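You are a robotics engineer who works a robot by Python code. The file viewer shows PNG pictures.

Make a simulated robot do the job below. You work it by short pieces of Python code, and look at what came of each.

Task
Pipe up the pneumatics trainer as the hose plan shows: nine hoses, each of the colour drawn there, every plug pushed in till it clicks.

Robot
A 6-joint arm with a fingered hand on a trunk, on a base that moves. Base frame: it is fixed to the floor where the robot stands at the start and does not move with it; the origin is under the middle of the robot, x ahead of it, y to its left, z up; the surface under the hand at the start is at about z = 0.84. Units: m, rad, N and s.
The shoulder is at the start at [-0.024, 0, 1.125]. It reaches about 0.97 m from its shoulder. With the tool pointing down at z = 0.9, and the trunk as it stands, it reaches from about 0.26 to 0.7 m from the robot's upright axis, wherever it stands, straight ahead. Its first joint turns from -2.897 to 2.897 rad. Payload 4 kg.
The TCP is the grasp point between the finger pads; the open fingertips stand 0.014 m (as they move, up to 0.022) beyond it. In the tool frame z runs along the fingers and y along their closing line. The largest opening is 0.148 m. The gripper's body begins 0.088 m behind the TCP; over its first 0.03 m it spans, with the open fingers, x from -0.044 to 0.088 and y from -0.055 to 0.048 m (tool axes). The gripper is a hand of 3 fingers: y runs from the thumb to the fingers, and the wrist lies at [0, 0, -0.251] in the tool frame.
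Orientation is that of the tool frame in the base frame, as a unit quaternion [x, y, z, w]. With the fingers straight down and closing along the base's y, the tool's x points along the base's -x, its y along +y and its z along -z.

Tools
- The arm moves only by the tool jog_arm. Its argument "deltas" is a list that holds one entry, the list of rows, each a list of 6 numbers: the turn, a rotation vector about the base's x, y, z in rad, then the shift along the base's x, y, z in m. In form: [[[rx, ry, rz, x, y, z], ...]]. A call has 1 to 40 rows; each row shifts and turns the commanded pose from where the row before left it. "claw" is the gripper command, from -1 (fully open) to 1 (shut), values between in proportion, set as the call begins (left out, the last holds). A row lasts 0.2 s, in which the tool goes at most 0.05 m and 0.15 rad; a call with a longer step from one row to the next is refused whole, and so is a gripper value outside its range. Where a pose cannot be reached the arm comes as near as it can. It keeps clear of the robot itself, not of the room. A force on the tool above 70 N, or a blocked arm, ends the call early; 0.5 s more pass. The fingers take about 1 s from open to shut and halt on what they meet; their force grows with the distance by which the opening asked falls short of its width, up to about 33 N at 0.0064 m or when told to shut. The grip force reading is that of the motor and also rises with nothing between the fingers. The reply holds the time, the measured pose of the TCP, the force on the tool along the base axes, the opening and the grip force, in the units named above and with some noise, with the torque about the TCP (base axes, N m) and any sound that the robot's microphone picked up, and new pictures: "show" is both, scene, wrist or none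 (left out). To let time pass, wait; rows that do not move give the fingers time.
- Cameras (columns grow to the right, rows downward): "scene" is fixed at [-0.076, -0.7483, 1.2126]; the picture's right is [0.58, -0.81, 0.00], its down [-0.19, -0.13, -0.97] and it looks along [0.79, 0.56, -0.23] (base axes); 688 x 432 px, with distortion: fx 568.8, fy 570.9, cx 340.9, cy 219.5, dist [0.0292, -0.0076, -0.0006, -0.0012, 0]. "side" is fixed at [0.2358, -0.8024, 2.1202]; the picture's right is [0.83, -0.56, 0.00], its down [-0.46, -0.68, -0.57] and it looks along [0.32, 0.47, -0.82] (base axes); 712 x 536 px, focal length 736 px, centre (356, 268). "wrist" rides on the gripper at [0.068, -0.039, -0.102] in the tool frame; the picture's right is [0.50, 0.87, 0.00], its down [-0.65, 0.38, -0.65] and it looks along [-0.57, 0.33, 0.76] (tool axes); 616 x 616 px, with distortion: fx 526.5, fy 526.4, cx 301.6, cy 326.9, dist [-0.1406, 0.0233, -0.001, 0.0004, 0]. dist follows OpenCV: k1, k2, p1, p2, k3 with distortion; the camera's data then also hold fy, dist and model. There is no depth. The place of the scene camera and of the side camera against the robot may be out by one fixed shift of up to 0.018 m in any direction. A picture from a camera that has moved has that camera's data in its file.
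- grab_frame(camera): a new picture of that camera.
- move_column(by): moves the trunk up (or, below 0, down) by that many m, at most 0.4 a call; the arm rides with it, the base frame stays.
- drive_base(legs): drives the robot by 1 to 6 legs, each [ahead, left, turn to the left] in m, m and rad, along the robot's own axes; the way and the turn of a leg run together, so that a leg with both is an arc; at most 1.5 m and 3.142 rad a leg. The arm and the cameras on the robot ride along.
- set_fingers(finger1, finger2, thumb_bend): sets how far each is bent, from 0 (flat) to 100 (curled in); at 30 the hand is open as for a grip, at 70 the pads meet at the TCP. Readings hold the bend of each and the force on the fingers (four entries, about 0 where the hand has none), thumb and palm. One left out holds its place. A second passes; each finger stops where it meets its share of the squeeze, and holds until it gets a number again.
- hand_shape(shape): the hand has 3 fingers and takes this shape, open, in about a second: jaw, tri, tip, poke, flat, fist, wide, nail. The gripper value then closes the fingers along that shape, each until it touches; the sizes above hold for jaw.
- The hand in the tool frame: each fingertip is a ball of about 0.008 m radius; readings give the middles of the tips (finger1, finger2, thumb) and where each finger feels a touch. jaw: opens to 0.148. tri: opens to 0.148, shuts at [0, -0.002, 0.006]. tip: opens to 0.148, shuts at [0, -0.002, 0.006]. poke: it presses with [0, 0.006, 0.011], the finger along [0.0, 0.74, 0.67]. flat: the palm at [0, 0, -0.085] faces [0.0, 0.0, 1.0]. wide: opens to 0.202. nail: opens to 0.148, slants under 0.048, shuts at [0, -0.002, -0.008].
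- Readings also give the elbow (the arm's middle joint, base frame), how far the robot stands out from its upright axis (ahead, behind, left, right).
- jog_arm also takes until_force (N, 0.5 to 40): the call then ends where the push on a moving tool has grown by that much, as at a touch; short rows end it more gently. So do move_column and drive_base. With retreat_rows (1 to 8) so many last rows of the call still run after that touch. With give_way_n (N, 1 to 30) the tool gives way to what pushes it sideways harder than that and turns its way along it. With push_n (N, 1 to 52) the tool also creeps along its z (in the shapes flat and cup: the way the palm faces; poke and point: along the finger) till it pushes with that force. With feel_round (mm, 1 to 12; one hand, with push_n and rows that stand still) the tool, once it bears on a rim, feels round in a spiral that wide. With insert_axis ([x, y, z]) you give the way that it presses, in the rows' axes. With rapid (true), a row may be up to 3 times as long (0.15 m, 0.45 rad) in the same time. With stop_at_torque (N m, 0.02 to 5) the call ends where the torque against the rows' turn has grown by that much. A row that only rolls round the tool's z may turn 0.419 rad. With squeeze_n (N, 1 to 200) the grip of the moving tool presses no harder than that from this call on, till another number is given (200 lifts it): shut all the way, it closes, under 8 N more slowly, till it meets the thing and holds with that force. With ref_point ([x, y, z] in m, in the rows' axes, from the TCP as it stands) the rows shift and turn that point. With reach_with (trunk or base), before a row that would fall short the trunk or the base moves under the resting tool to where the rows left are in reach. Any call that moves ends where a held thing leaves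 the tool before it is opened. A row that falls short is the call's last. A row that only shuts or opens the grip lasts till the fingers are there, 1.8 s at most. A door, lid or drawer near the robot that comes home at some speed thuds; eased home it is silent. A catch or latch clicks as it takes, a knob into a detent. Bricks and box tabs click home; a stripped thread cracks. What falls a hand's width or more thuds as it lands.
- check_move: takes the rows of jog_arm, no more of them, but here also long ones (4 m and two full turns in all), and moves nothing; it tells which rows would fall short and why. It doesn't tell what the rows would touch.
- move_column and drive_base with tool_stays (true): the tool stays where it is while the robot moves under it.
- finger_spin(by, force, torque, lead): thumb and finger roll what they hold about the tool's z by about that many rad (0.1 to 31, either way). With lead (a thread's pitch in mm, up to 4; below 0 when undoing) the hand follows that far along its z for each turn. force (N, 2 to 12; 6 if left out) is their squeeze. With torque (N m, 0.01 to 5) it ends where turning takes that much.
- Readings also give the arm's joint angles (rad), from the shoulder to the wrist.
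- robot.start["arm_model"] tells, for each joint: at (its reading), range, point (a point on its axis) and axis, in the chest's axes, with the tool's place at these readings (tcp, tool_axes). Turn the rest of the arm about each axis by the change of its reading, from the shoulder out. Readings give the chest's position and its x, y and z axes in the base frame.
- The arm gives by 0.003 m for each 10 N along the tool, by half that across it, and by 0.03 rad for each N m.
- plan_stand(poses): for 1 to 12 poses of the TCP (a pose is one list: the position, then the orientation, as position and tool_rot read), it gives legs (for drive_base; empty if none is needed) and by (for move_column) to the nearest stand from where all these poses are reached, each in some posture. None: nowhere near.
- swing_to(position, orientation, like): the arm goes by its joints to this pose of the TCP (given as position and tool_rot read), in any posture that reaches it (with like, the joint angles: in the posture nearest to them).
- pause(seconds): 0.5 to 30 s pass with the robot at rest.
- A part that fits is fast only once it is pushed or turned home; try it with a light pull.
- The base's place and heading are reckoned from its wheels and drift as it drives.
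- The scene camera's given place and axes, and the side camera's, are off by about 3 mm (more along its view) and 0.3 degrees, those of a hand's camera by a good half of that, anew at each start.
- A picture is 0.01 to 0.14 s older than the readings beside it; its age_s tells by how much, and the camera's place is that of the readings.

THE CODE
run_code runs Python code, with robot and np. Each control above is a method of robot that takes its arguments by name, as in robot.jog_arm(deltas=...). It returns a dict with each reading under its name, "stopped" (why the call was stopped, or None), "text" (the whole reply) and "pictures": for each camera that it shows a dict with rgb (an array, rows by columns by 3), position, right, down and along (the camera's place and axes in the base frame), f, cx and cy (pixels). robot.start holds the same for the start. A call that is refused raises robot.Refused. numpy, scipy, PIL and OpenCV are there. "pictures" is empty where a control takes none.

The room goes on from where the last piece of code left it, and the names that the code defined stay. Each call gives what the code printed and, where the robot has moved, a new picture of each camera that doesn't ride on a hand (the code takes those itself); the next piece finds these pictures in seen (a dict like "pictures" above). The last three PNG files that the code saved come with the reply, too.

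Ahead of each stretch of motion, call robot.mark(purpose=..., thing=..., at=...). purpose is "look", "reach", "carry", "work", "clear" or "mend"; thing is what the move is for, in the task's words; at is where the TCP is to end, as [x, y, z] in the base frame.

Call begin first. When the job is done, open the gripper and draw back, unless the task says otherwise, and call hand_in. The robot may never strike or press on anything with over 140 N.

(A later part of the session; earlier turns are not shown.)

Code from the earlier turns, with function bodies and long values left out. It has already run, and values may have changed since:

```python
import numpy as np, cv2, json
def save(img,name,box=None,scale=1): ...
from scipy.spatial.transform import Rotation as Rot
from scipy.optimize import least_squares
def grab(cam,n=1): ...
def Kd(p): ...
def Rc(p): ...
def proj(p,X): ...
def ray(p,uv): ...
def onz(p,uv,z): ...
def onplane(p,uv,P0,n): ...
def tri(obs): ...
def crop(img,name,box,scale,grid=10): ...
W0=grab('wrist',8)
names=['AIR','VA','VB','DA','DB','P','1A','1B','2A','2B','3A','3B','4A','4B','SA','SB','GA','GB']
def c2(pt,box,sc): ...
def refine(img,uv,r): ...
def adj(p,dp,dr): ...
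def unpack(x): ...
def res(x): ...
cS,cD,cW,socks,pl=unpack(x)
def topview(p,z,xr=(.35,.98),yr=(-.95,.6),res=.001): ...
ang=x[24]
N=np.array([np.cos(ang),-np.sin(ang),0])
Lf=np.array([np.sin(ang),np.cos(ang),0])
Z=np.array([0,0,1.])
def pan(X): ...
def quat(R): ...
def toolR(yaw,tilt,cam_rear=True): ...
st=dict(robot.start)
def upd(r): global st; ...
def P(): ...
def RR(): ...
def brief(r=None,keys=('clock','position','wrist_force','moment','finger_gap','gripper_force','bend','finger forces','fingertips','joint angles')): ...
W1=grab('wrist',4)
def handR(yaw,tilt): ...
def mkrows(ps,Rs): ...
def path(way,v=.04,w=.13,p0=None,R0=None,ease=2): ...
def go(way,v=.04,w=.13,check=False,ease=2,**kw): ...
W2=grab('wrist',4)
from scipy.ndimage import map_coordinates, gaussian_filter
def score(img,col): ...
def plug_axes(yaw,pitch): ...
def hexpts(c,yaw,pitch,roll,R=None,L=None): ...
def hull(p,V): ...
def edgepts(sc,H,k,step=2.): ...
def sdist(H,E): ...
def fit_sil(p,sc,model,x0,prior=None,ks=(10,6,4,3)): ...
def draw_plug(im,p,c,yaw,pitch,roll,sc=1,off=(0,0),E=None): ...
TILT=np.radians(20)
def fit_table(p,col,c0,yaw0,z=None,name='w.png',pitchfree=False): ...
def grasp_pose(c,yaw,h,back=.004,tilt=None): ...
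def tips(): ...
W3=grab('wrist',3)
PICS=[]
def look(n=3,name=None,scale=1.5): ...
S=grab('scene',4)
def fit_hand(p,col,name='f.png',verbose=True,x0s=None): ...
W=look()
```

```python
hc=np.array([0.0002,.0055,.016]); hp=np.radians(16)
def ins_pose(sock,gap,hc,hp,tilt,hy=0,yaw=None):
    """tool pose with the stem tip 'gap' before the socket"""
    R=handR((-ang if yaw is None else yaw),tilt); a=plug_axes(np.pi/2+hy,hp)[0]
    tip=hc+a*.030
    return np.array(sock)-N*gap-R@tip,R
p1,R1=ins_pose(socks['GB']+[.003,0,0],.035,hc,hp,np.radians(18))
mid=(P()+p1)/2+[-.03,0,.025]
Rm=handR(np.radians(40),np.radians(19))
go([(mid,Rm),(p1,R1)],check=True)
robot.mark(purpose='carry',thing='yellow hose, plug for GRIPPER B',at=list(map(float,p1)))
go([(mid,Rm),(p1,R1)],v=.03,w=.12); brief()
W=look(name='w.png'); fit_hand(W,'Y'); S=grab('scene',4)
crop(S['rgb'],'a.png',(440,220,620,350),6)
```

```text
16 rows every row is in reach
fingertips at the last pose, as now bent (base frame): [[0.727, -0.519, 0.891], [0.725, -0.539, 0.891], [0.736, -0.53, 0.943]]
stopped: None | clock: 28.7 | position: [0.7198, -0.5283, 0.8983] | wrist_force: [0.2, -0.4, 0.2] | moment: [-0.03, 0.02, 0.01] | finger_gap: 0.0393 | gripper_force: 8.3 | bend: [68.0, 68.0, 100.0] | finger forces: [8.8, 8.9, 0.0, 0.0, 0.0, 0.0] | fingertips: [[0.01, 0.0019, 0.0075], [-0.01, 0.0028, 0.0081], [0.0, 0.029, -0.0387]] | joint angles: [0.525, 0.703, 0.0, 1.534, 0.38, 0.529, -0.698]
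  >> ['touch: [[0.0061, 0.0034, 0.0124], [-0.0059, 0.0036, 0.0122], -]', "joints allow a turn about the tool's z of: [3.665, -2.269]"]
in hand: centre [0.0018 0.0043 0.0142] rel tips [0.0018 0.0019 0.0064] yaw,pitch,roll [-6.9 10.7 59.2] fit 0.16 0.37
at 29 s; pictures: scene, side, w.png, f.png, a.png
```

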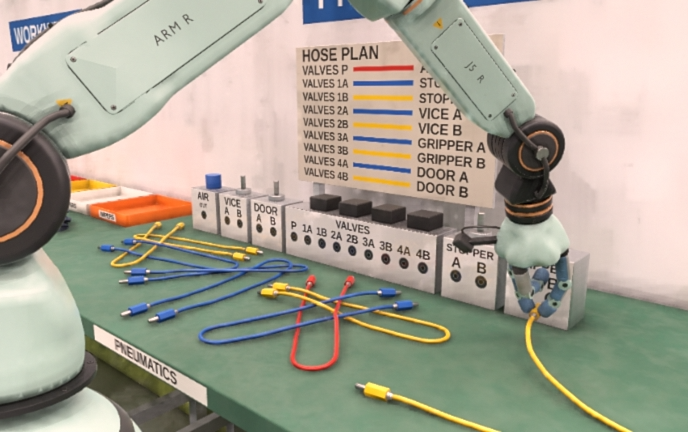

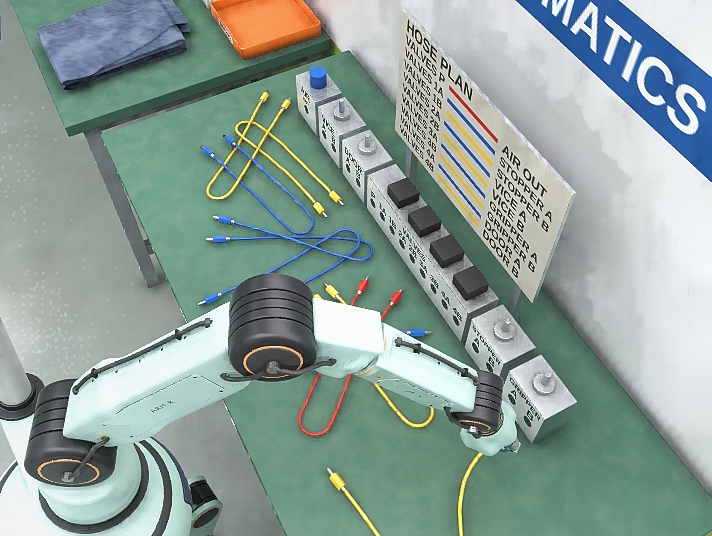

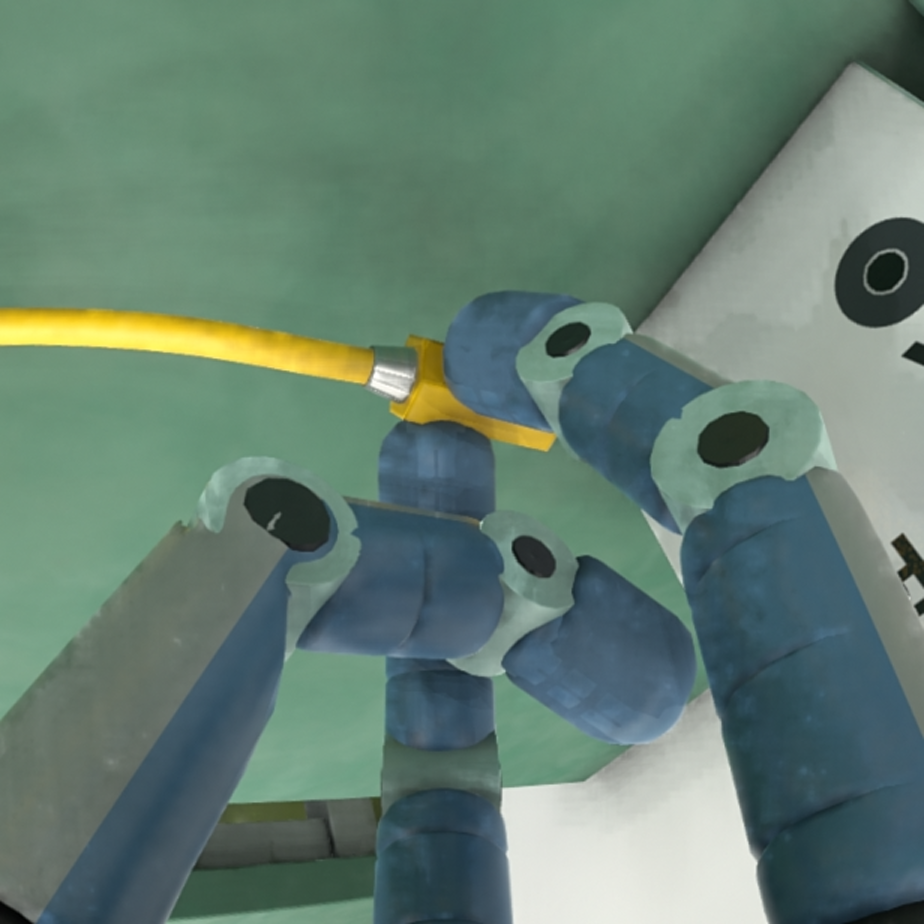

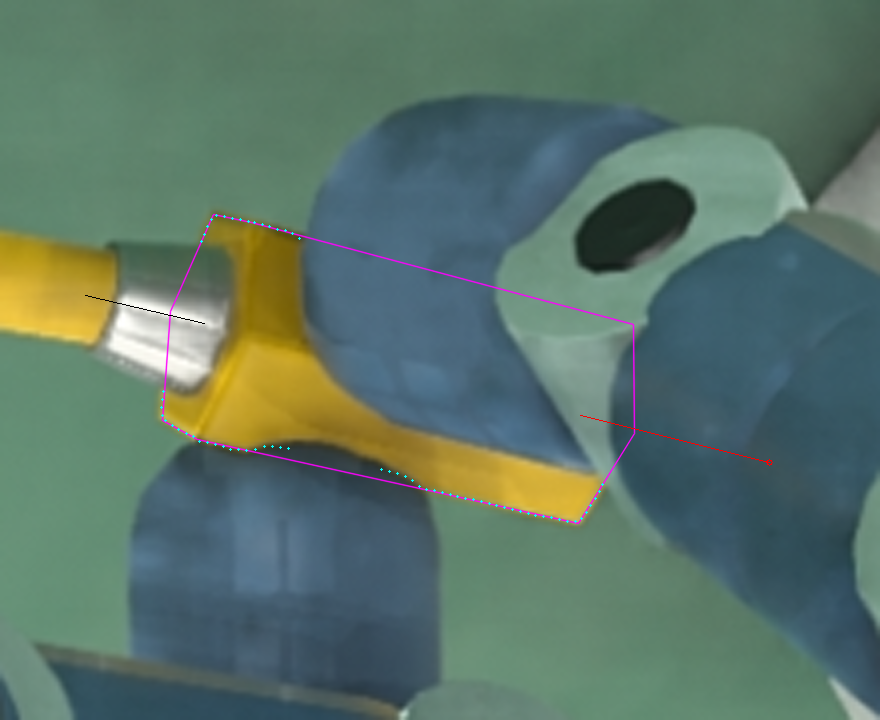

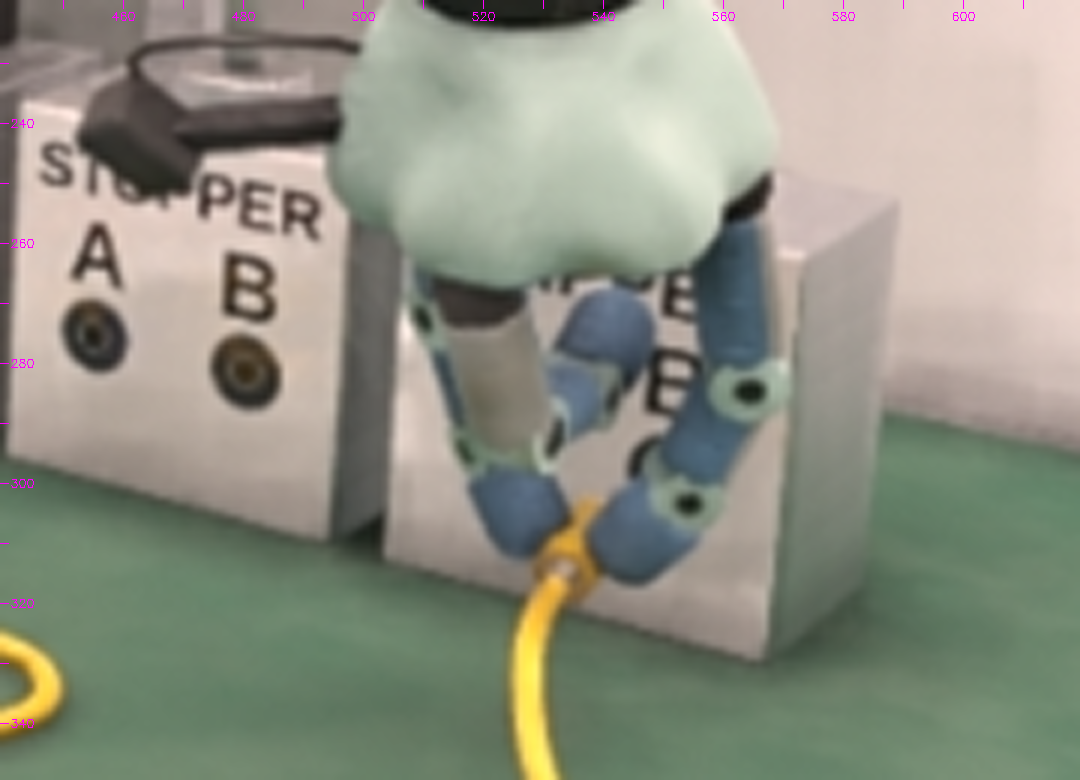

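```python
def cam_tool(p):
    """tool pose that belongs to a wrist picture, from the camera's given pose"""
    R=Rc(p)@MR.T; return p['position']-R@MP,R
p_=W0; Rt=Rot.from_quat(robot.start['tool_rot']).as_matrix()
ms=[(Rot.from_quat(q['st']['tool_rot']).as_matrix(),np.array(q['st']['position']),q) for q in PICS]
MP=np.mean([R.T@(q['position']-T) for R,T,q in ms],0); MR=Rot.from_matrix([R.T@Rc(q) for R,T,q in ms]).mean().as_matrix()
print(MP,MR.T)
def find_sock(p,X,Nn,Lv,k0=8,rad=.009):
    g=gaussian_filter(p['rgb'].astype(np.float32).mean(2),.5); th=np.linspace(0,2*np.pi,48,endpoint=False)
    u=proj(p,X)[0]
    if not(3<u[0]<612 and 3<u[1]<612) or (X-p['position'])@p['along']<.03: return None
    if np.arccos(ray(p,[u])[0]@((X-p['position'])/np.linalg.norm(X-p['position']))*.999999)>.01: return None
    ring=lambda y,r: proj(p,X+np.outer(y[0]+r*np.cos(th),Lv)+np.outer(y[1]+r*np.sin(th),Z))
    smp=lambda uv: map_coordinates(g,[uv[:,1],uv[:,0]],order=1,mode='nearest')
    best=(-1e9,None); gr=np.arange(-k0,k0+.1,1)*.001
    a0,b0=ring((0,0),rad*.75),ring((0,0),rad*1.22); J=np.array([proj(p,X+Lv*.001)[0]-u,proj(p,X+Z*.001)[0]-u])/.001
    for a in gr:
        for b in gr:
            d=a*J[0]+b*J[1]; s=np.mean(np.clip(smp(b0+d)-smp(a0+d),-20,60))
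            if s>best[0]: best=(s,(a,b))
    if best[0]<32: return None
    y=np.array(best[1]); r=rad
    for it in range(3):
        rs=np.linspace(.65*rad,1.35*rad,29); prof=np.array([smp(ring(y,q)) for q in rs]); uv=ring(y,rad)
        lo=prof[:4].mean(0); hi=prof[-5:].max(0); ok=(hi-lo>45)&(uv.min(1)>2)&(uv.max(1)<613)
        if ok.sum()<26: return None
        er=[]
        for j in np.where(ok)[0]:
            m=(lo[j]+hi[j])/2; i=np.argmax(prof[3:,j]>m)+3; er.append(rs[i-1]+(rs[1]-rs[0])*(m-prof[i-1,j])/(prof[i,j]-prof[i-1,j]+1e-6))
        A=np.c_[np.cos(th[ok]),np.sin(th[ok]),np.ones(ok.sum())]; er=np.array(er)
        o=least_squares(lambda q:(A@q-er)*1000,[0,0,rad],loss='cauchy',f_scale=.15,x_scale=.001); y=y+o.x[:2]; r=o.x[2]
    if (np.abs(o.fun)<.4).sum()<24 or abs(r-rad)>.0012: return None
    return proj(p,X+y[0]*Lv+y[1]*Z)[0],y,r
allp=[W1,W2,W3]+PICS
OBS=[]
for i,p in enumerate(allp):
    for n in names:
        f=find_sock(p,socks[n],N,Lf)
        if f: OBS.append((i,n,f[0])); print(i,n,f[0].round(1),(f[1]*1000).round(1),round(f[2]*1000,2))
```

```text
[ 0.0666 -0.0388 -0.1028] [[ 0.4996  0.8663 -0.0008]
 [-0.6557  0.3775 -0.6538]
 [-0.5661  0.3272  0.7566]]
0 AIR [563.6 458. ] [-0.6  0. ] 9.88
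0 VA [527.3 436.9] [-1.1  0.9] 10.1
0 VB [507.1 425.2] [-0.4  1.1] 10.03
0 DA [474.3 406.2] [-0.7  1.8] 10.13
0 DB [450.1 392.1] [-0.7  2. ] 10.2
2 AIR [492.2 603. ] [ 0.4 -1. ] 9.8
2 VA [468.5 609.2] [-0.3 -1.4] 9.81
3 AIR [483.2 585.1] [-5.2  0.1] 9.76
3 VA [459.3 589.8] [-4.7  0.3] 10.05
3 VB [445.3 592.5] [-4.5  0.4] 10.0
4 AIR [483.3 585.4] [-5.   0.1] 9.98
4 VA [459.3 590.2] [-5.   0.3] 10.06
4 VB [445.2 592.5] [-4.5 -0.1] 10.19
5 AIR [483.1 584.9] [-5.1 -0.2] 9.77
5 VA [459.3 589.8] [-4.8  0.3] 10.06
6 VA [497.7 598. ] [-0.8  2. ] 10.14
7 VA [495.8 595.5] [-1.8  1. ] 10.08
7 VB [482.1 599.3] [-1.4  1.1] 10.13
8 VA [489.8 581.4] [-2.  -0.1] 9.99
8 VB [475.9 584.3] [-1.3  0.1] 10.09
9 VA [489.6 581.3] [-2.1 -0.3] 9.91
9 VB [475.9 584.4] [-1.3  0.1] 10.12
at 29 s; pictures: none, as the robot has not moved
```

```python
RAD=.0102
allp=[W1,W2,W3]+PICS+[W0]
OBS=[]
for i,p in enumerate(allp):
    out=[]
    for n in names:
        f=find_sock(p,socks[n],N,Lf,rad=RAD)
        if f: OBS.append((i,n,f[0],f[2])); out.append(f'{n}{(f[1]*1000).round(1)}r{f[2]*1000:.1f}')
    print(i,' '.join(out))
```

```text
0 AIR[-0.5  0.1]r10.6 VA[-1.   0.7]r10.6 VB[-0.4  1. ]r10.6 DA[-0.9  1.6]r10.7 DB[-0.5  1.9]r10.6 P[-0.9  2.5]r10.7 1A[-0.8  2.8]r10.7 1B[-0.7  3. ]r10.7 2A[-0.6  3.4]r10.8 2B[-0.6  3.6]r10.7 3A[-0.3  3.9]r10.8 3B[-0.1  4.2]r10.7 4A[0.  4.5]r10.8 4B[0.5 4.8]r10.8 SA[1.3 5.2]r10.8 SB[1.9 5.5]r10.8
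1 3A[-1.7  1.2]r10.9 3B[-1.4  1.3]r10.8 4A[-1.4  1.5]r10.9 4B[-0.9  1.7]r10.9
2 AIR[ 0.5 -1.2]r10.5 VA[ 0.1 -0.7]r10.6
3 AIR[-5.4 -0.1]r10.5 VA[-5.   0.3]r10.5 VB[-4.4  0.2]r10.6 DA[-4.4  0.4]r10.7 DB[-3.6  0.5]r10.8 P[-3.7  0.9]r10.8 1A[-3.5  1. ]r10.9
4 AIR[-5.1 -0. ]r10.5 VA[-5.1  0.2]r10.5 VB[-4.4  0.2]r10.6 DA[-4.4  0.4]r10.7 DB[-3.7  0.5]r10.7 P[-3.7  0.8]r10.8 1A[-3.5  1. ]r10.9
5 AIR[-5.4 -0.1]r10.5 VA[-5.1  0.2]r10.5 VB[-4.4  0.1]r10.6 DA[-4.3  0.4]r10.7 DB[-3.6  0.5]r10.8 P[-3.7  0.8]r10.8 1A[-3.5  1. ]r10.9
6 VA[-0.9  1.9]r10.6 VB[-0.5  2.1]r10.7 DA[-1.   2.3]r10.7
7 VA[-1.9  0.9]r10.6 VB[-1.4  1. ]r10.6 DA[-1.6  1. ]r10.7 DB[-1.4  1. ]r10.7
8 VA[-2.1 -0.2]r10.5 VB[-1.5 -0.2]r10.6 DA[-1.9 -0.2]r10.7 DB[-1.4  0. ]r10.7 P[-1.8  0.3]r10.8 1A[-1.7  0.3]r10.8 1B[-1.7  0.5]r10.8
9 VA[-2.3 -0.2]r10.5 VB[-1.5 -0.3]r10.6 DA[-1.9 -0.2]r10.7 DB[-1.5 -0. ]r10.8 P[-1.8  0.2]r10.8 1A[-1.8  0.3]r10.8 1B[-1.7  0.5]r10.8
10 GA[6.3 1. ]r11.1
11 AIR[-4.1 -1.5]r10.6 VA[-3.9 -1.3]r10.7 VB[-3.2 -1.3]r10.6 DA[-3.3 -1. ]r10.8 DB[-2.9 -1. ]r10.9 P[-3.2 -0.8]r10.8 1A[-3.1 -0.6]r10.8 1B[-3.1 -0.6]r10.8 2A[-3.  -0.5]r10.9 2B[-3.1 -0.4]r10.8 3A[-2.9 -0.3]r10.9
at 29 s; pictures: none, as the robot has not moved
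```

```python
T0=np.array([(socks[n]-socks['P'])@Lf for n in names]); print(T0)
LAY=dict(zip(names,[0.332,0.236,0.188,0.116,0.068,0,-.042,-.084,-.126,-.168,-.210,-.252,-.294,-.336,-.404,-.452,-.524,-.572]))
def panel_pts(q,lay=None):
    lay=lay or LAY; L=np.array([np.sin(q[3]),np.cos(q[3]),0]); return {n:np.array(q[:3])+L*lay[n] for n in names}
def mounted(p,m,e=None):
    T,R=cam_tool(p)
    if e is not None: T=T+e[:3]; R=Rot.from_rotvec(e[3:]).as_matrix()@R
    q=dict(p); Rn=R@Rot.from_rotvec(m[3:]).as_matrix()@MR; q['position']=T+R@(MP+m[:3])
    q['right'],q['down'],q['along']=Rn.T; return q
def bundle(allp,OBS,grp,sp=.0004,sr=.001,m0=np.zeros(6),verbose=True):
    ids=sorted({o[0] for o in OBS}); ng=max(grp)+1
    def un(y):
        m=y[:6]; z=y[6]; qs=y[7:7+3*ng].reshape(-1,3); lay=dict(zip(names,np.array([LAY[n] for n in names])+y[7+3*ng:25+3*ng])); es=y[25+3*ng:].reshape(-1,6)
        return m,[np.r_[q[0],q[1],z,q[2]] for q in qs],lay,es
    def f(y):
        m,qs,lay,es=un(y); r=[]
        for k,i in enumerate(ids):
            c=mounted(allp[i],m,es[k]); pts=panel_pts(qs[grp[i]],lay); ob=[o for o in OBS if o[0]==i]
            r.append(((proj(c,[pts[o[1]] for o in ob])-np.array([o[2] for o in ob]))/.25).ravel())
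        r+=[m[:3]/.0017,m[3:]/.003,y[7+3*ng:25+3*ng]/.0003,(es[:,:3]/sp).ravel(),(es[:,3:]/sr).ravel()]
        return np.concatenate(r)
    y0=np.r_[m0,.885,np.tile([.856,.0335,.1117],ng),np.zeros(18+6*len(ids))]
    o=least_squares(f,y0,x_scale=.001,loss='soft_l1'); m,qs,lay,es=un(o.x); sd=np.sqrt(np.diag(np.linalg.inv(o.jac.T@o.jac)))
    if verbose:
        print('rms',np.sqrt(np.mean(o.fun**2)),'mount',m,'+-',sd[:6]); print('panel',qs,'+-',sd[6:10]); print('lay',o.x[7+3*ng:25+3*ng]*1000); print((es*1000).round(1))
    return m,qs,lay,es
grp=[0]*11+[1]
m,qs,lay,es=bundle(allp,OBS,grp)
```

```text
[ 0.3335  0.2372  0.1883  0.1164  0.0679  0.     -0.0421 -0.0842 -0.1263 -0.1683 -0.2104 -0.2525 -0.2944 -0.3367 -0.4052 -0.4535 -0.525  -0.5735]
rms 0.3623580072756938 mount [-0.0015  0.003   0.0015 -0.0017 -0.0011  0.0019] +- [0.001  0.001  0.0017 0.0008 0.0021 0.003 ]
panel [array([0.8597, 0.0363, 0.8849, 0.1105]), array([0.8574, 0.033 , 0.8849, 0.1138])] +- [0.0019 0.0018 0.0012 0.0032]
lay [-0.0373 -0.0054 -0.1235  0.0012 -0.0159 -0.016  -0.0086  0.0157  0.0408  0.0564  0.0888  0.0363  0.0196  0.0143 -0.0402 -0.0849  0.0515 -0.    ]
[[ 0.1 -0.1 -0.1 -0.1 -0.1 -0.4]
 [ 0.   0.1  0.3  0.4 -0.7  0.1]
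 [ 0.1 -0.1  0.1  0.5 -0.2 -1.1]
 [-0.2  0.1 -0.1  0.1  0.2  0.9]
 [-0.2  0.1 -0.1  0.1  0.2  0.9]
 [-0.2  0.1 -0.1  0.2  0.2  0.9]
 [ 0.1 -0.1 -0.4 -2.3  0.9 -0.5]
 [ 0.  -0.  -0.2 -1.1  0.5 -0.2]
 [ 0.   0.   0.1  0.1 -0.1 -0.1]
 [ 0.   0.   0.1  0.1 -0.1 -0.1]
 [ 0.1 -0.1  0.1  0.  -0.1 -0.1]
 [-0.   0.   0.4  0.4 -1.5 -0. ]]
at 29 s; pictures: none, as the robot has not moved
```

```python
MOUNT=m.copy(); PQ=qs[0].copy()
def set_panel(q):
    global PQ,SK,ang,N,Lf
    PQ=np.array(q); SK=panel_pts(PQ); ang=PQ[3]; N=np.array([np.cos(ang),-np.sin(ang),0]); Lf=np.array([np.sin(ang),np.cos(ang),0])
set_panel(PQ); RAD=.0107
def cal(p):
    q=mounted(p,MOUNT); q['T'],q['Rt']=cam_tool(p); return q
def look(n=3,name=None,scale=1.5):
    p=grab('wrist',n); p['st']={k:st[k] for k in ('position','tool_rot','fingertips')}; PICS.append(p)
    if name: save(p['rgb'],name,scale=scale)
    return cal(p)
def fit_hand(p,col,name='f.png',verbose=True,x0s=None):
    Rt,T=p['Rt'],p['T']; ft=np.array(p['st']['fingertips'])
    mid=(ft[0]+ft[1])/2; sc=score(p['rgb'],col)
    def mdl(y): return T+hexpts(y[:3],np.pi/2+y[3],y[4],y[5],R=.0081,L=.028)@Rt.T
    best=None
    for x0 in x0s or [np.r_[mid+[0,dy,dz],0,TILT-.05,r0] for dz in (.002,.006) for dy in (-.001,.004,.009) for r0 in (0,.52)]:
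        xx,E,md,cov=fit_sil(p,sc,mdl,x0,prior=lambda y:[(y[0]-mid[0])/.0004,y[3]/.1,(y[4]-TILT)/.5],ks=(8,5,3,2))
        if best is None or cov>best[3]: best=(xx,E,md,cov)
    xx,E,md,cov=best
    a=plug_axes(np.pi/2+xx[3],xx[4])[0]
    if verbose: print('in hand: centre',xx[:3],'rel tips',xx[:3]-mid,'yaw,pitch,roll',np.degrees(xx[3:]).round(1),'fit',round(md,2),round(cov,2))
    if name:
        im=crop(p['rgb'],None,(220,170,440,350),3,0); H=hull(p,mdl(xx)); f=lambda u: tuple(np.round((np.array(u)-(220,170)+.5)*3-.5).astype(int))
        for i in range(len(H)): cv2.line(im,f(H[i]),f(H[(i+1)%len(H)]),(255,0,255),1,cv2.LINE_AA)
        for e in E: cv2.circle(im,f(e),1,(0,255,255),-1)
        u=proj(p,T+np.array([xx[:3]+a*d for d in (.03,.014,-.014,-.022)])@Rt.T)
        cv2.line(im,f(u[0]),f(u[1]),(255,0,0),1); cv2.line(im,f(u[2]),f(u[3]),(0,0,0),1); cv2.circle(im,f(u[0]),3,(255,0,0),1)
        save(im,name)
    return xx
for p_ in PICS[-5:]:
    q=cal(p_); xx=fit_hand(q,'Y'); a=plug_axes(np.pi/2+xx[3],xx[4])[0]; print('   world',q['T']+q['Rt']@xx[:3],q['Rt']@a)
def rel(X,n): d=np.array(X)-SK[n]; return np.array([d@N,d@Lf,d[2]])
print('tip rel GB',rel(q['T']+q['Rt']@(xx[:3]+.03*a),'GB'), find_sock(q,SK['GA'],N,Lf,rad=RAD))
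```

```text
in hand: centre [0.0008 0.0106 0.0091] rel tips [-0.0001  0.0033  0.0028] yaw,pitch,roll [ 3.2 23.8 -5.1] fit 0.15 0.57
   world [ 0.5051 -0.3904  0.8509] [-0.0746  0.9949 -0.0678]
in hand: centre [-0.0005  0.0094  0.0137] rel tips [0.0001 0.0041 0.0047] yaw,pitch,roll [     0.7     21.4 -25261.3] fit 0.09 0.53
   world [ 0.5056 -0.3892  0.8478] [-0.1147  0.9931 -0.0228]
in hand: centre [-0.0005  0.0076  0.0155] rel tips [-0.0007  0.0045  0.0073] yaw,pitch,roll [-3.4 14.8 59.2] fit 0.15 0.4
   world [ 0.5063 -0.3901  0.8679] [-0.1818  0.9793  0.0891]
in hand: centre [-0.0007  0.0077  0.0158] rel tips [-0.0009  0.0046  0.0077] yaw,pitch,roll [-2.9 15.3 -1. ] fit 0.17 0.38
   world [ 0.5065 -0.3899  0.8674] [-0.1733  0.9815  0.0814]
in hand: centre [-0.001   0.0078  0.0163] rel tips [-0.001   0.0055  0.0085] yaw,pitch,roll [-7.3 10.1 -0.5] fit 0.16 0.37
   world [ 0.7321 -0.5301  0.8848] [0.9908 0.0128 0.1346]
tip rel GB [-0.0349 -0.0014  0.0039] (array([590.1173, 181.0762]), array([ 0.0001, -0.0002]), np.float64(0.01111879557461229))
at 29 s; pictures: f.png
```

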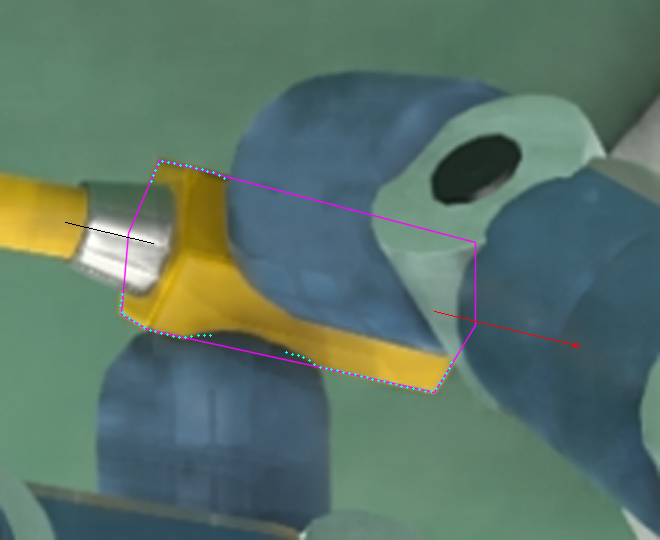

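```python
def aligned(n,gap,xx,frac=1.0,tmin=np.radians(11)):
    tilt=max(tmin,TILT+(xx[4]-TILT)*frac); R=handR(-ang+xx[3]*frac,tilt)
    a=plug_axes(np.pi/2+xx[3],xx[4])[0]
    return SK[n]-N*gap-R@(xx[:3]+.030*a),R
def state(n,col,name='f.png'):
    q=look(); xx=fit_hand(q,col,name=name); a=plug_axes(np.pi/2+xx[3],xx[4])[0]; aw=q['Rt']@a
    print('tip rel',n,(rel(q['T']+q['Rt']@(xx[:3]+.03*a),n)*1000).round(1),'centre rel',(rel(q['T']+q['Rt']@xx[:3],n)*1000).round(1),'dir left,up deg',np.degrees([aw@Lf,aw[2]]).round(1))
    for k in names:
        if abs(LAY[k]-LAY[n])<.2:
            f=find_sock(q,SK[k],N,Lf,k0=4,rad=RAD)
            if f: print('   ',k,(f[1]*1000).round(1),round(f[2]*1000,2))
    return q,xx
p1,R1=aligned('GB',.005,xx,.85)
robot.mark(purpose='carry',thing='yellow hose, plug for GRIPPER B',at=list(map(float,p1)))
go([(p1,R1)],v=.015,w=.08); brief()
q,xx=state('GB','Y'); save(q['rgb'],'w.png',scale=1.5)
S=grab('scene',4); crop(S['rgb'],'a.png',(490,250,600,340),8)
```

```text
stopped: None | clock: 30.2 | position: [0.7507, -0.5245, 0.8991] | wrist_force: [-0.9, 0.6, -0.2] | moment: [-0.04, 0.02, 0.02] | finger_gap: 0.0392 | gripper_force: 8.7 | bend: [68.0, 68.0, 100.0] | finger forces: [8.9, 8.8, 0.0, 0.0, 0.1, 0.0] | fingertips: [[0.01, 0.0019, 0.0075], [-0.01, 0.0028, 0.0081], [0.0, 0.029, -0.0387]] | joint angles: [0.469, 0.803, 0.0, 1.295, 0.161, 0.735, -0.346]
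  >> ['touch: [[0.0058, 0.0037, 0.0128], [-0.0061, 0.0045, 0.0123], -]', "joints allow a turn about the tool's z of: [3.316, -2.618]"]
in hand: centre [-0.0008  0.0078  0.0161] rel tips [-0.0008  0.0054  0.0083] yaw,pitch,roll [-7.8  8.4 -1.2] fit 0.15 0.35
tip rel GB [-5.5  2.7  1.3] centre rel [-35.4   2.   -0.3] dir left,up deg [1.4 3. ]
    GA [1.2 1. ] 11.11
at 30 s; pictures: scene, side, f.png, w.png, a.png
```

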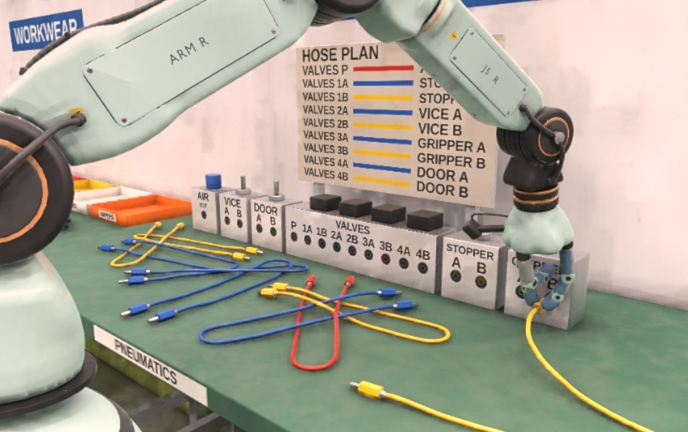

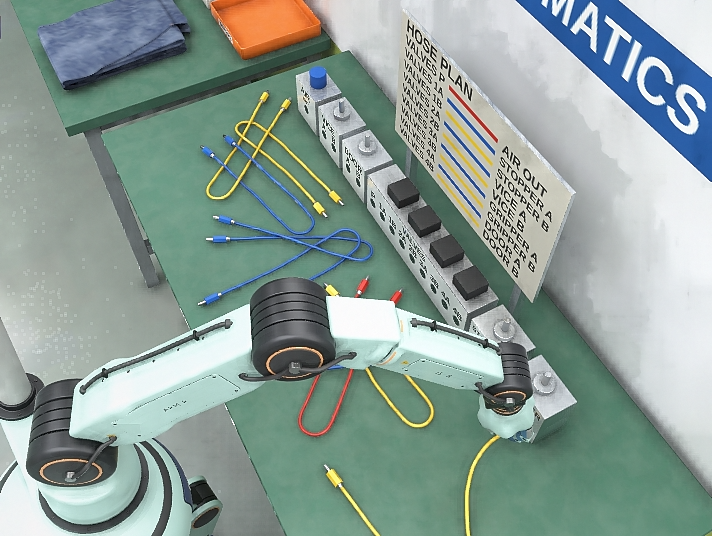

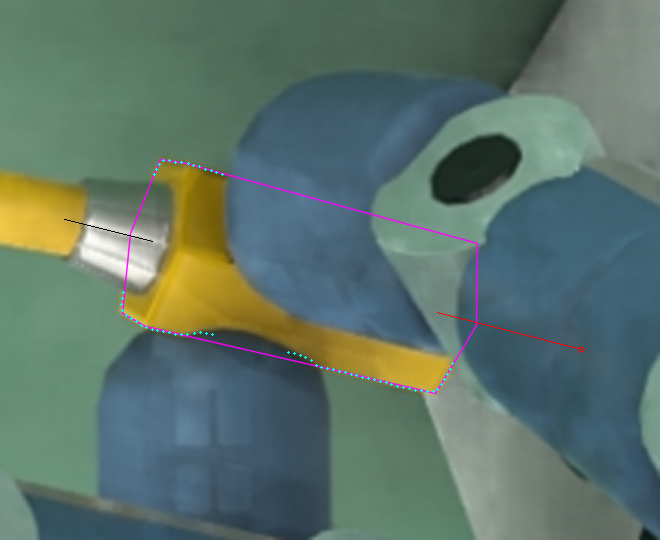

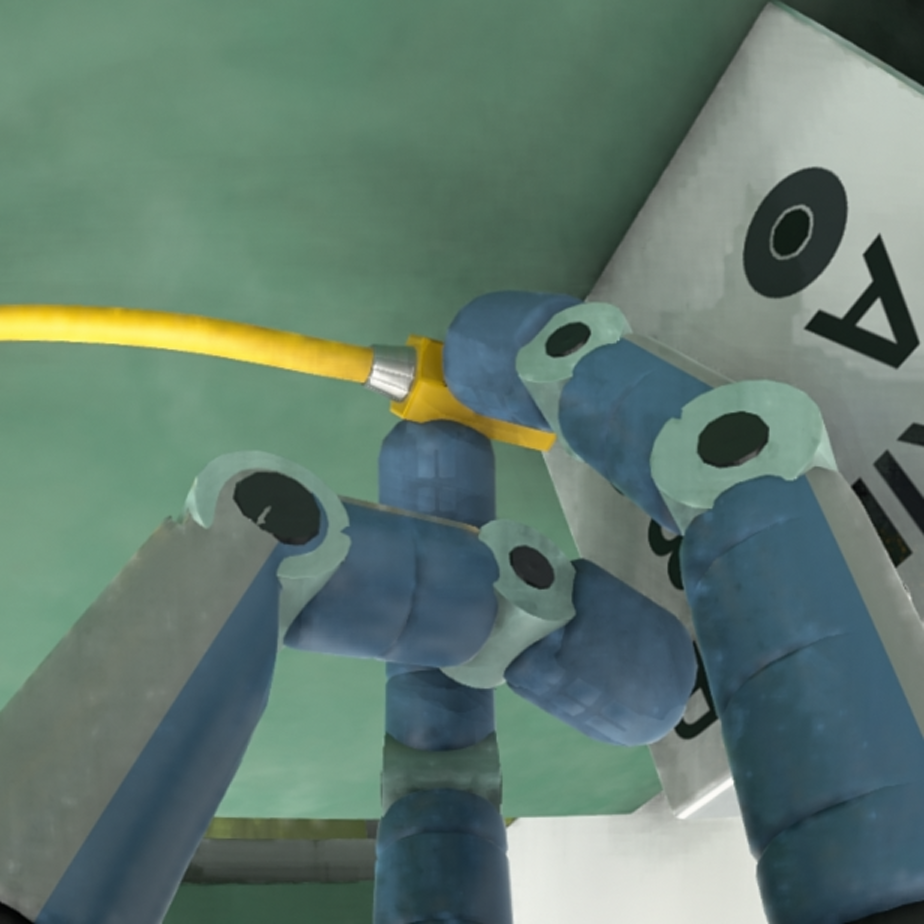

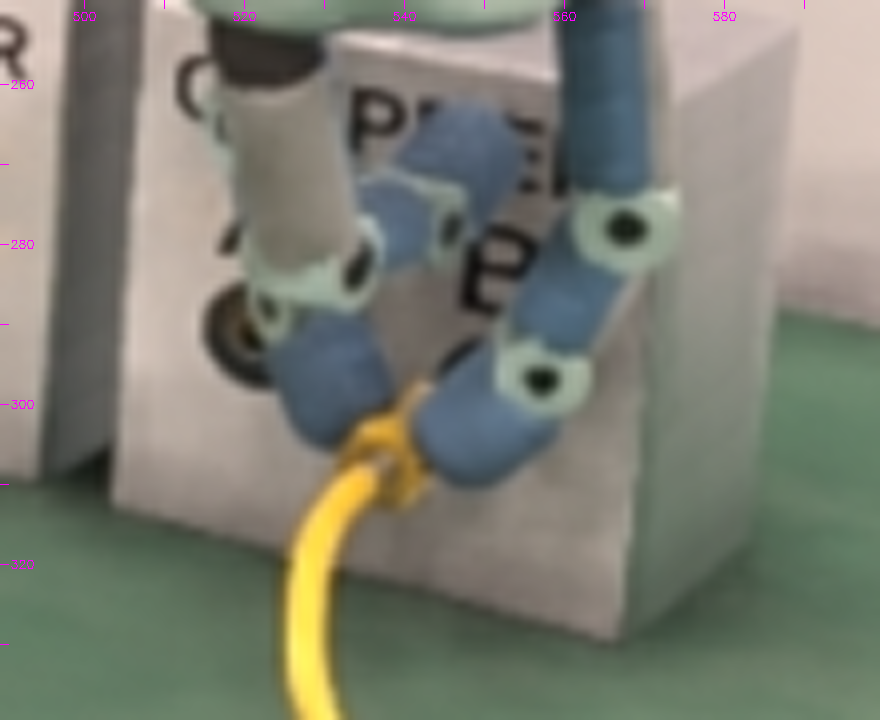

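```python
def rows_lin(d,n,rot=(0,0,0)): return [list(map(float,np.r_[np.array(rot)/n,np.array(d)/n]))]*n
robot.mark(purpose='work',thing='yellow hose, plug into GRIPPER B',at=list(map(float,P()+N*.021)))
p0=P()
upd(robot.jog_arm(deltas=[rows_lin(-Lf*.0015-Z*.0005+N*.002,1)+rows_lin(N*.012,6)],until_force=3)); brief(); print('moved',(P()-p0)@np.array([N,Lf,Z]).T)
q,xx=state('GB','Y')
S=grab('scene',4); crop(S['rgb'],'a.png',(490,250,600,340),8)
```

```text
stopped: stopped in row 7: the force on the tool changed by as much as was asked; the commanded pose now lies on the row's line, as far along as the tool got | clock: 32.5 | position: [0.7655, -0.5279, 0.8962] | wrist_force: [-0.9, 0.5, -1.4] | moment: [-0.03, -0.02, 0.03] | finger_gap: 0.04 | gripper_force: 9.9 | bend: [68.0, 69.0, 100.0] | finger forces: [9.7, 9.9, 0.1, 0.0, 0.0, 0.0] | fingertips: [[0.0101, -0.0001, 0.0075], [-0.0103, 0.0018, 0.0066], [0.0, 0.029, -0.0387]] | joint angles: [0.466, 0.836, 0.0, 1.229, 0.154, 0.766, -0.333]
  >> ['touch: [[0.0057, 0.0014, 0.0134], [-0.0057, 0.003, 0.0132], -]', "joints allow a turn about the tool's z of: [3.316, -2.618]", "stopped in row 7: the force on the tool changed by as much as was asked; the commanded pose now lies on the row's line, as far along as the tool got"]
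moved [ 0.0151 -0.0017 -0.0029]
in hand: centre [-0.0006  0.0057  0.0151] rel tips [-0.0005  0.0049  0.008 ] yaw,pitch,roll [-6.9  8.5 -0.9] fit 0.14 0.35
tip rel GB [ 6.1  0.4 -1. ] centre rel [-23.8   0.   -2.6] dir left,up deg [0.7 3.1]
    GA [0.9 0.8] 10.94
at 32 s; pictures: scene, side, f.png, a.png
```

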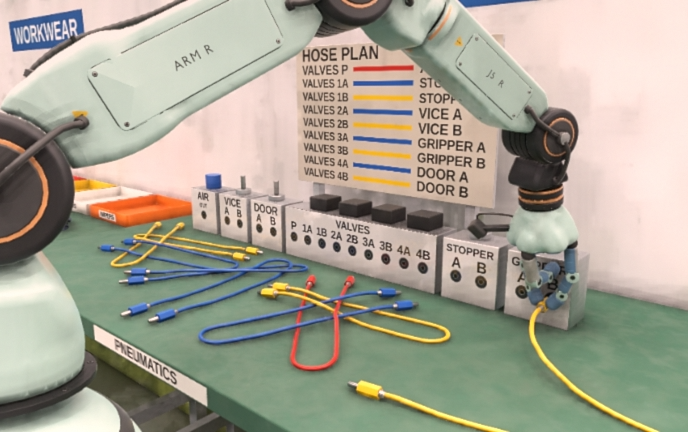

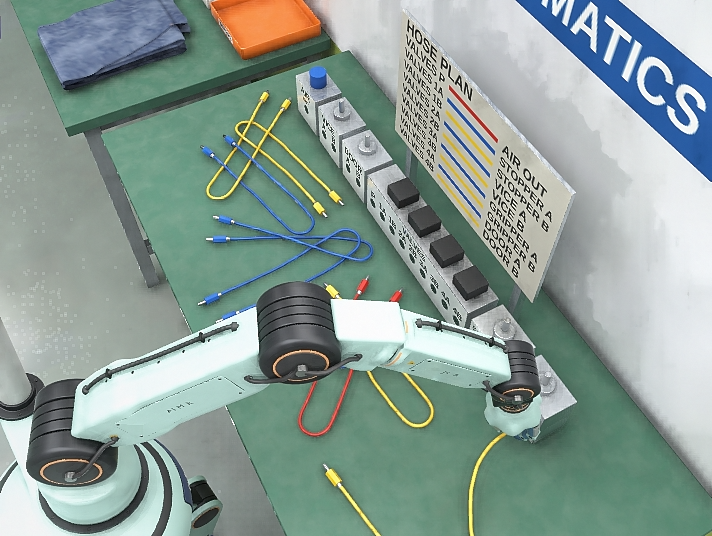

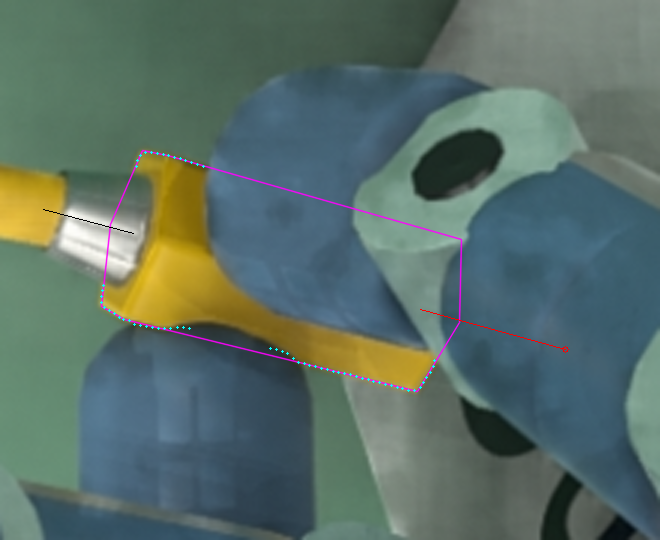

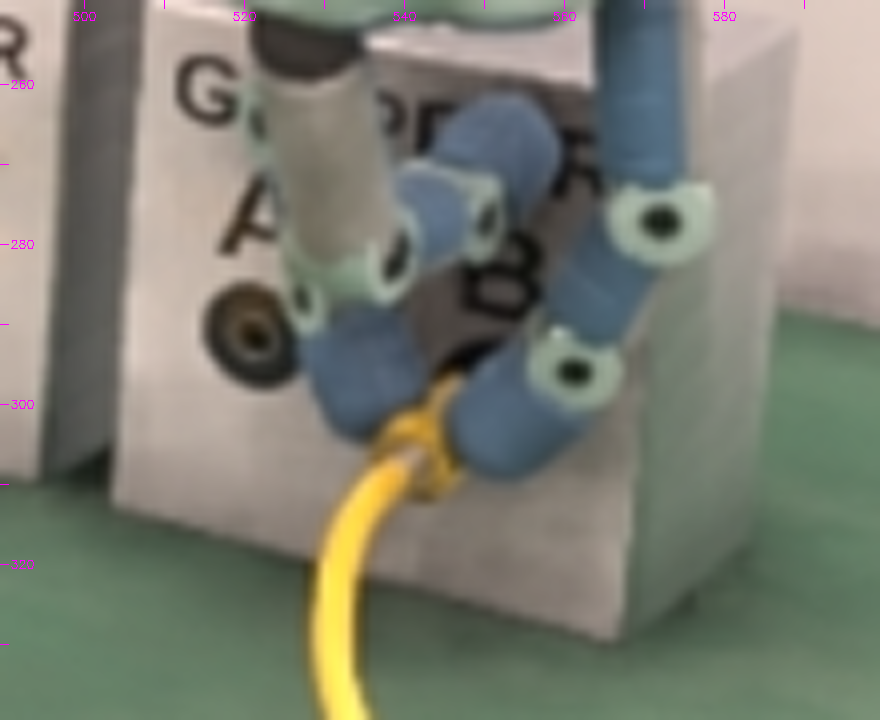

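```python
p0=P(); ref=RR()@xx[:3]
Rn=handR(-ang+np.radians(-3),np.radians(19)); rv=Rot.from_matrix(Rn@RR().T).as_rotvec(); print(rv)
upd(robot.jog_arm(deltas=[rows_lin(N*.003+Z*.0025,3,rv)+rows_lin(N*.012,6)],ref_point=list(map(float,ref)),until_force=12)); brief(); print('moved',(P()-p0)@np.array([N,Lf,Z]).T)
q,xx=state('GB','Y'); save(q['rgb'],'w.png',scale=1.5)
S=grab('scene',4); crop(S['rgb'],'a.png',(490,250,600,340),8)
```

```text
[-0.024  -0.1242  0.0577]
stopped: None | clock: 34.8 | position: [0.7749, -0.5287, 0.8989] | wrist_force: [-8.6, 0.7, -1.2] | moment: [-0.02, -0.03, 0.04] | finger_gap: 0.0352 | gripper_force: 5.5 | bend: [68.0, 68.0, 100.0] | finger forces: [7.9, 3.6, 0.1, 0.0, 0.1, 0.0] | fingertips: [[0.0097, 0.008, 0.006], [-0.0082, 0.0095, 0.0045], [-0.0004, 0.0265, -0.0393]] | joint angles: [0.478, 0.801, 0.0, 1.328, 0.284, 0.595, -0.518]
  >> ['touch: [[0.0247, 0.0244, -0.0049], [-0.0213, 0.0259, -0.0066], -]', "joints allow a turn about the tool's z of: [3.491, -2.443]"]
moved [0.0094 0.0002 0.0027]
in hand: centre [-0.0025  0.0007  0.0155] rel tips [-0.0032 -0.0081  0.0103] yaw,pitch,roll [   1.1   23.6 -723.5] fit 0.12 0.55
tip rel GB [11.4 -3.9 -5.1] centre rel [-18.4  -2.1  -2.7] dir left,up deg [-3.5 -4.7]
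    GA [-0.2  0.3] 11.03
at 35 s; pictures: scene, side, f.png, w.png, a.png
```

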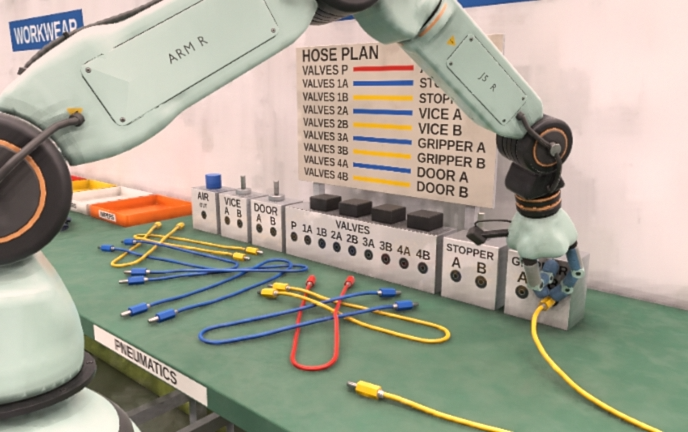

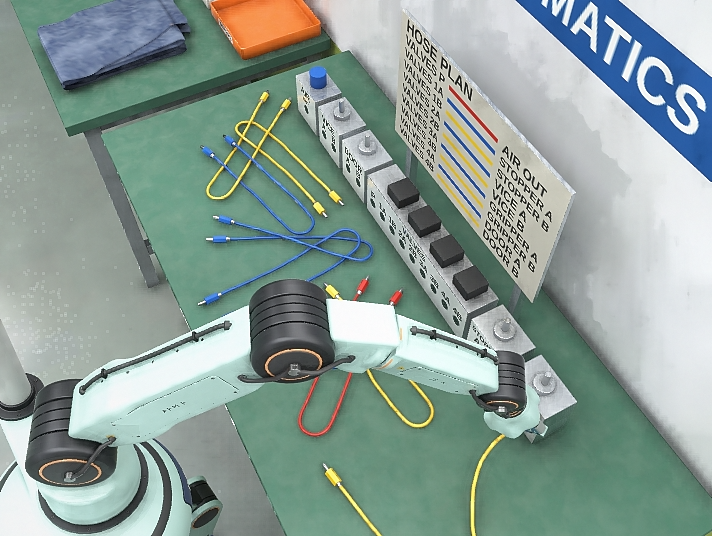

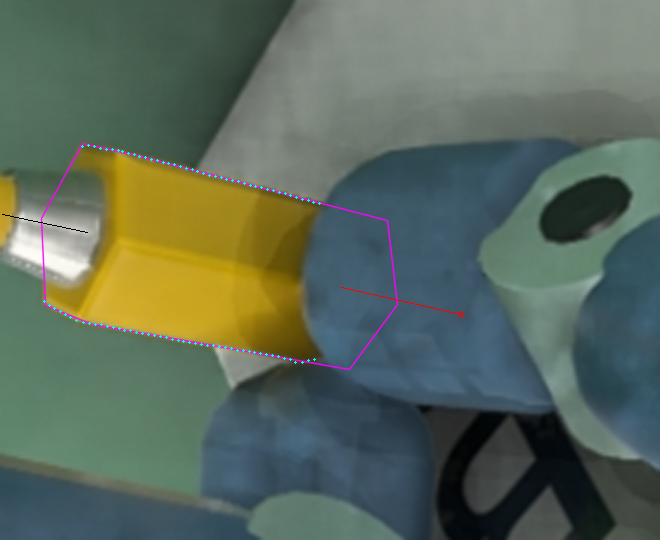

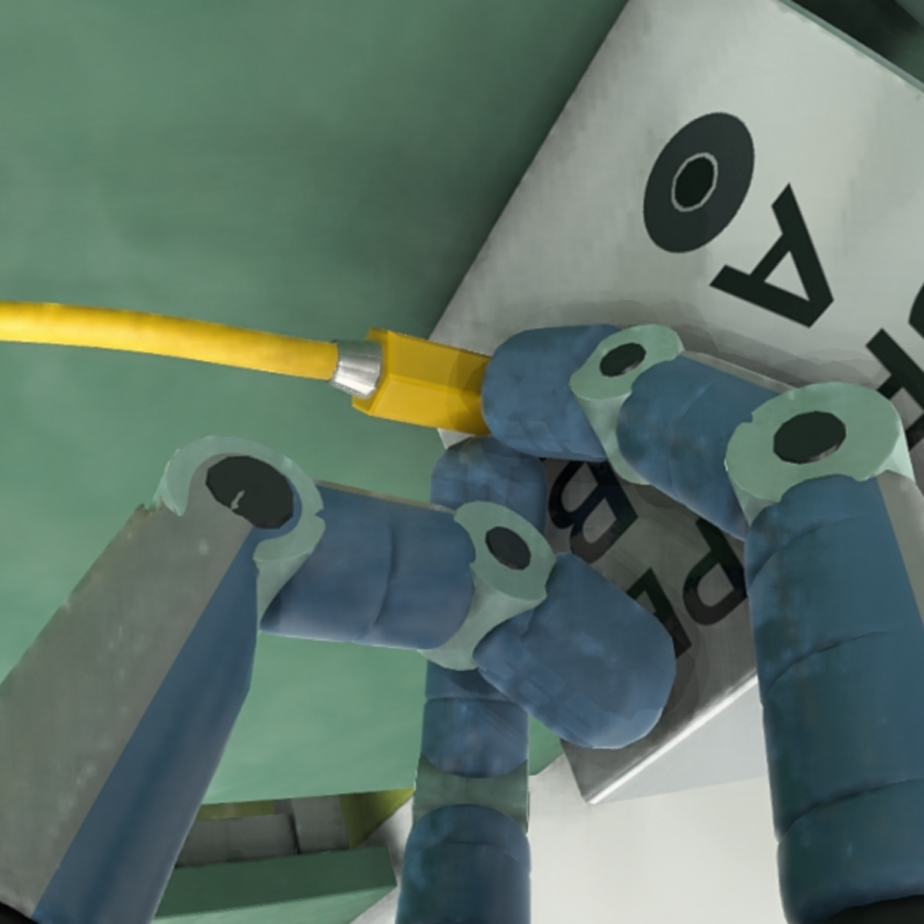

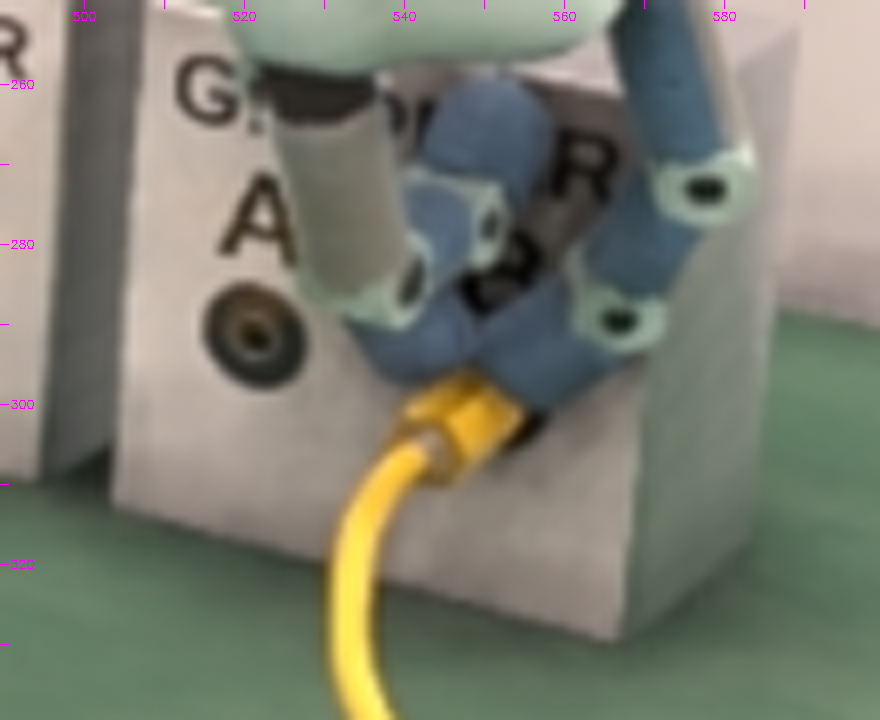

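```python
def fit_sock(p,n,col,d0=.008,name='f.png'):
    """plug whose stem is in socket n: depth of the stem, left and up angle"""
    sc=score(p['rgb'],col)
    def cen(y):
        a=plug_axes(-ang+y[1],y[2])[0]; return SK[n]+Lf*y[4]+Z*y[5]+a*(y[0]-.030)
    mdl=lambda y: hexpts(cen(y),-ang+y[1],y[2],y[3],R=.0081,L=.028)
    best=None
    for d in (d0-.005,d0,d0+.005):
        for r0 in (0,.35,.7):
            f=fit_sil(p,sc,mdl,[d,0,0,r0,0,0],prior=lambda y:[y[1]/.05,y[2]/.05,y[4]/.0005,y[5]/.0005],ks=(10,6,3,2))
            if best is None or f[3]>best[3]: best=f
    y,E,md,cov=best; c=cen(y)
    print(n,'stem depth mm',round(y[0]*1000,1),'left,up,roll deg',np.degrees(y[1:4]).round(1),'off',(y[4:]*1000).round(1),'fit',round(md,2),round(cov,2))
    if name:
        u=proj(p,c)[0]; x0,y0=int(np.clip(u[0]-110,0,396)),int(np.clip(u[1]-90,0,436))
        im=crop(p['rgb'],None,(x0,y0,x0+220,y0+180),3,0); draw_plug(im,p,c,-ang+y[1],y[2],y[3],3,(x0,y0),E); save(im,name)
    return y,c
PT=np.radians(27); PIN2=np.array([0,.007,.0062])
def push_pose(n,back,dz=0,dl=0):
    R=handR(-ang,PT); return SK[n]-N*back+Z*dz+Lf*dl-R@PIN2,R
p1,R1=push_pose('GB',.027,dz=.014)
robot.mark(purpose='mend',thing='yellow hose, plug in GRIPPER B',at=list(map(float,push_pose('GB',.027,dz=-.002)[0])))
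go([(p1,R1)],v=.012,w=.08); brief()
upd(robot.set_fingers(finger1=62,finger2=62)); brief()
q=look(name='w.png'); y,cc=fit_sock(q,'GB','Y',.010)
```

```text
stopped: stopped in row 4: the held thing left the tool; the commanded pose is now the measured one | clock: 36.6 | position: [0.7635, -0.5294, 0.9012] | wrist_force: [0.2, -1.0, -0.8] | moment: [0.01, 0.01, -0.01] | finger_gap: 0.036 | gripper_force: 0.0 | bend: [68.0, 69.0, 100.0] | finger forces: [0.0, 0.0, 0.1, 0.0, 0.0, 0.0] | fingertips: [[0.0086, 0.0064, 0.006], [-0.0091, 0.0057, 0.0063], [0.0003, 0.028, -0.0392]] | joint angles: [0.513, 0.73, 0.0, 1.52, 0.621, 0.405, -0.906]
  >> ["joints allow a turn about the tool's z of: [3.84, -2.094]", 'stopped in row 4: the held thing left the tool; the commanded pose is now the measured one']
stopped: None | clock: 37.5 | position: [0.7635, -0.5294, 0.9013] | wrist_force: [0.2, 0.2, -0.3] | moment: [0.0, 0.01, 0.02] | finger_gap: 0.0367 | gripper_force: 0.1 | bend: [62.0, 62.0, 100.0] | finger forces: [0.0, 0.0, 0.0, 0.1, 0.0, 0.0] | fingertips: [[0.021, 0.0112, 0.006], [-0.0198, 0.0104, 0.0066], [0.0003, 0.028, -0.0392]] | joint angles: [0.513, 0.73, 0.0, 1.518, 0.621, 0.407, -0.906]
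  >> ['mean force: [-0.25, 0.03, -0.06]']
GB stem depth mm 12.2 left,up,roll deg [ 1.6  3.5 -2.7] off [0.  0.1] fit 0.18 0.67
at 38 s; pictures: scene, side, w.png, f.png
```

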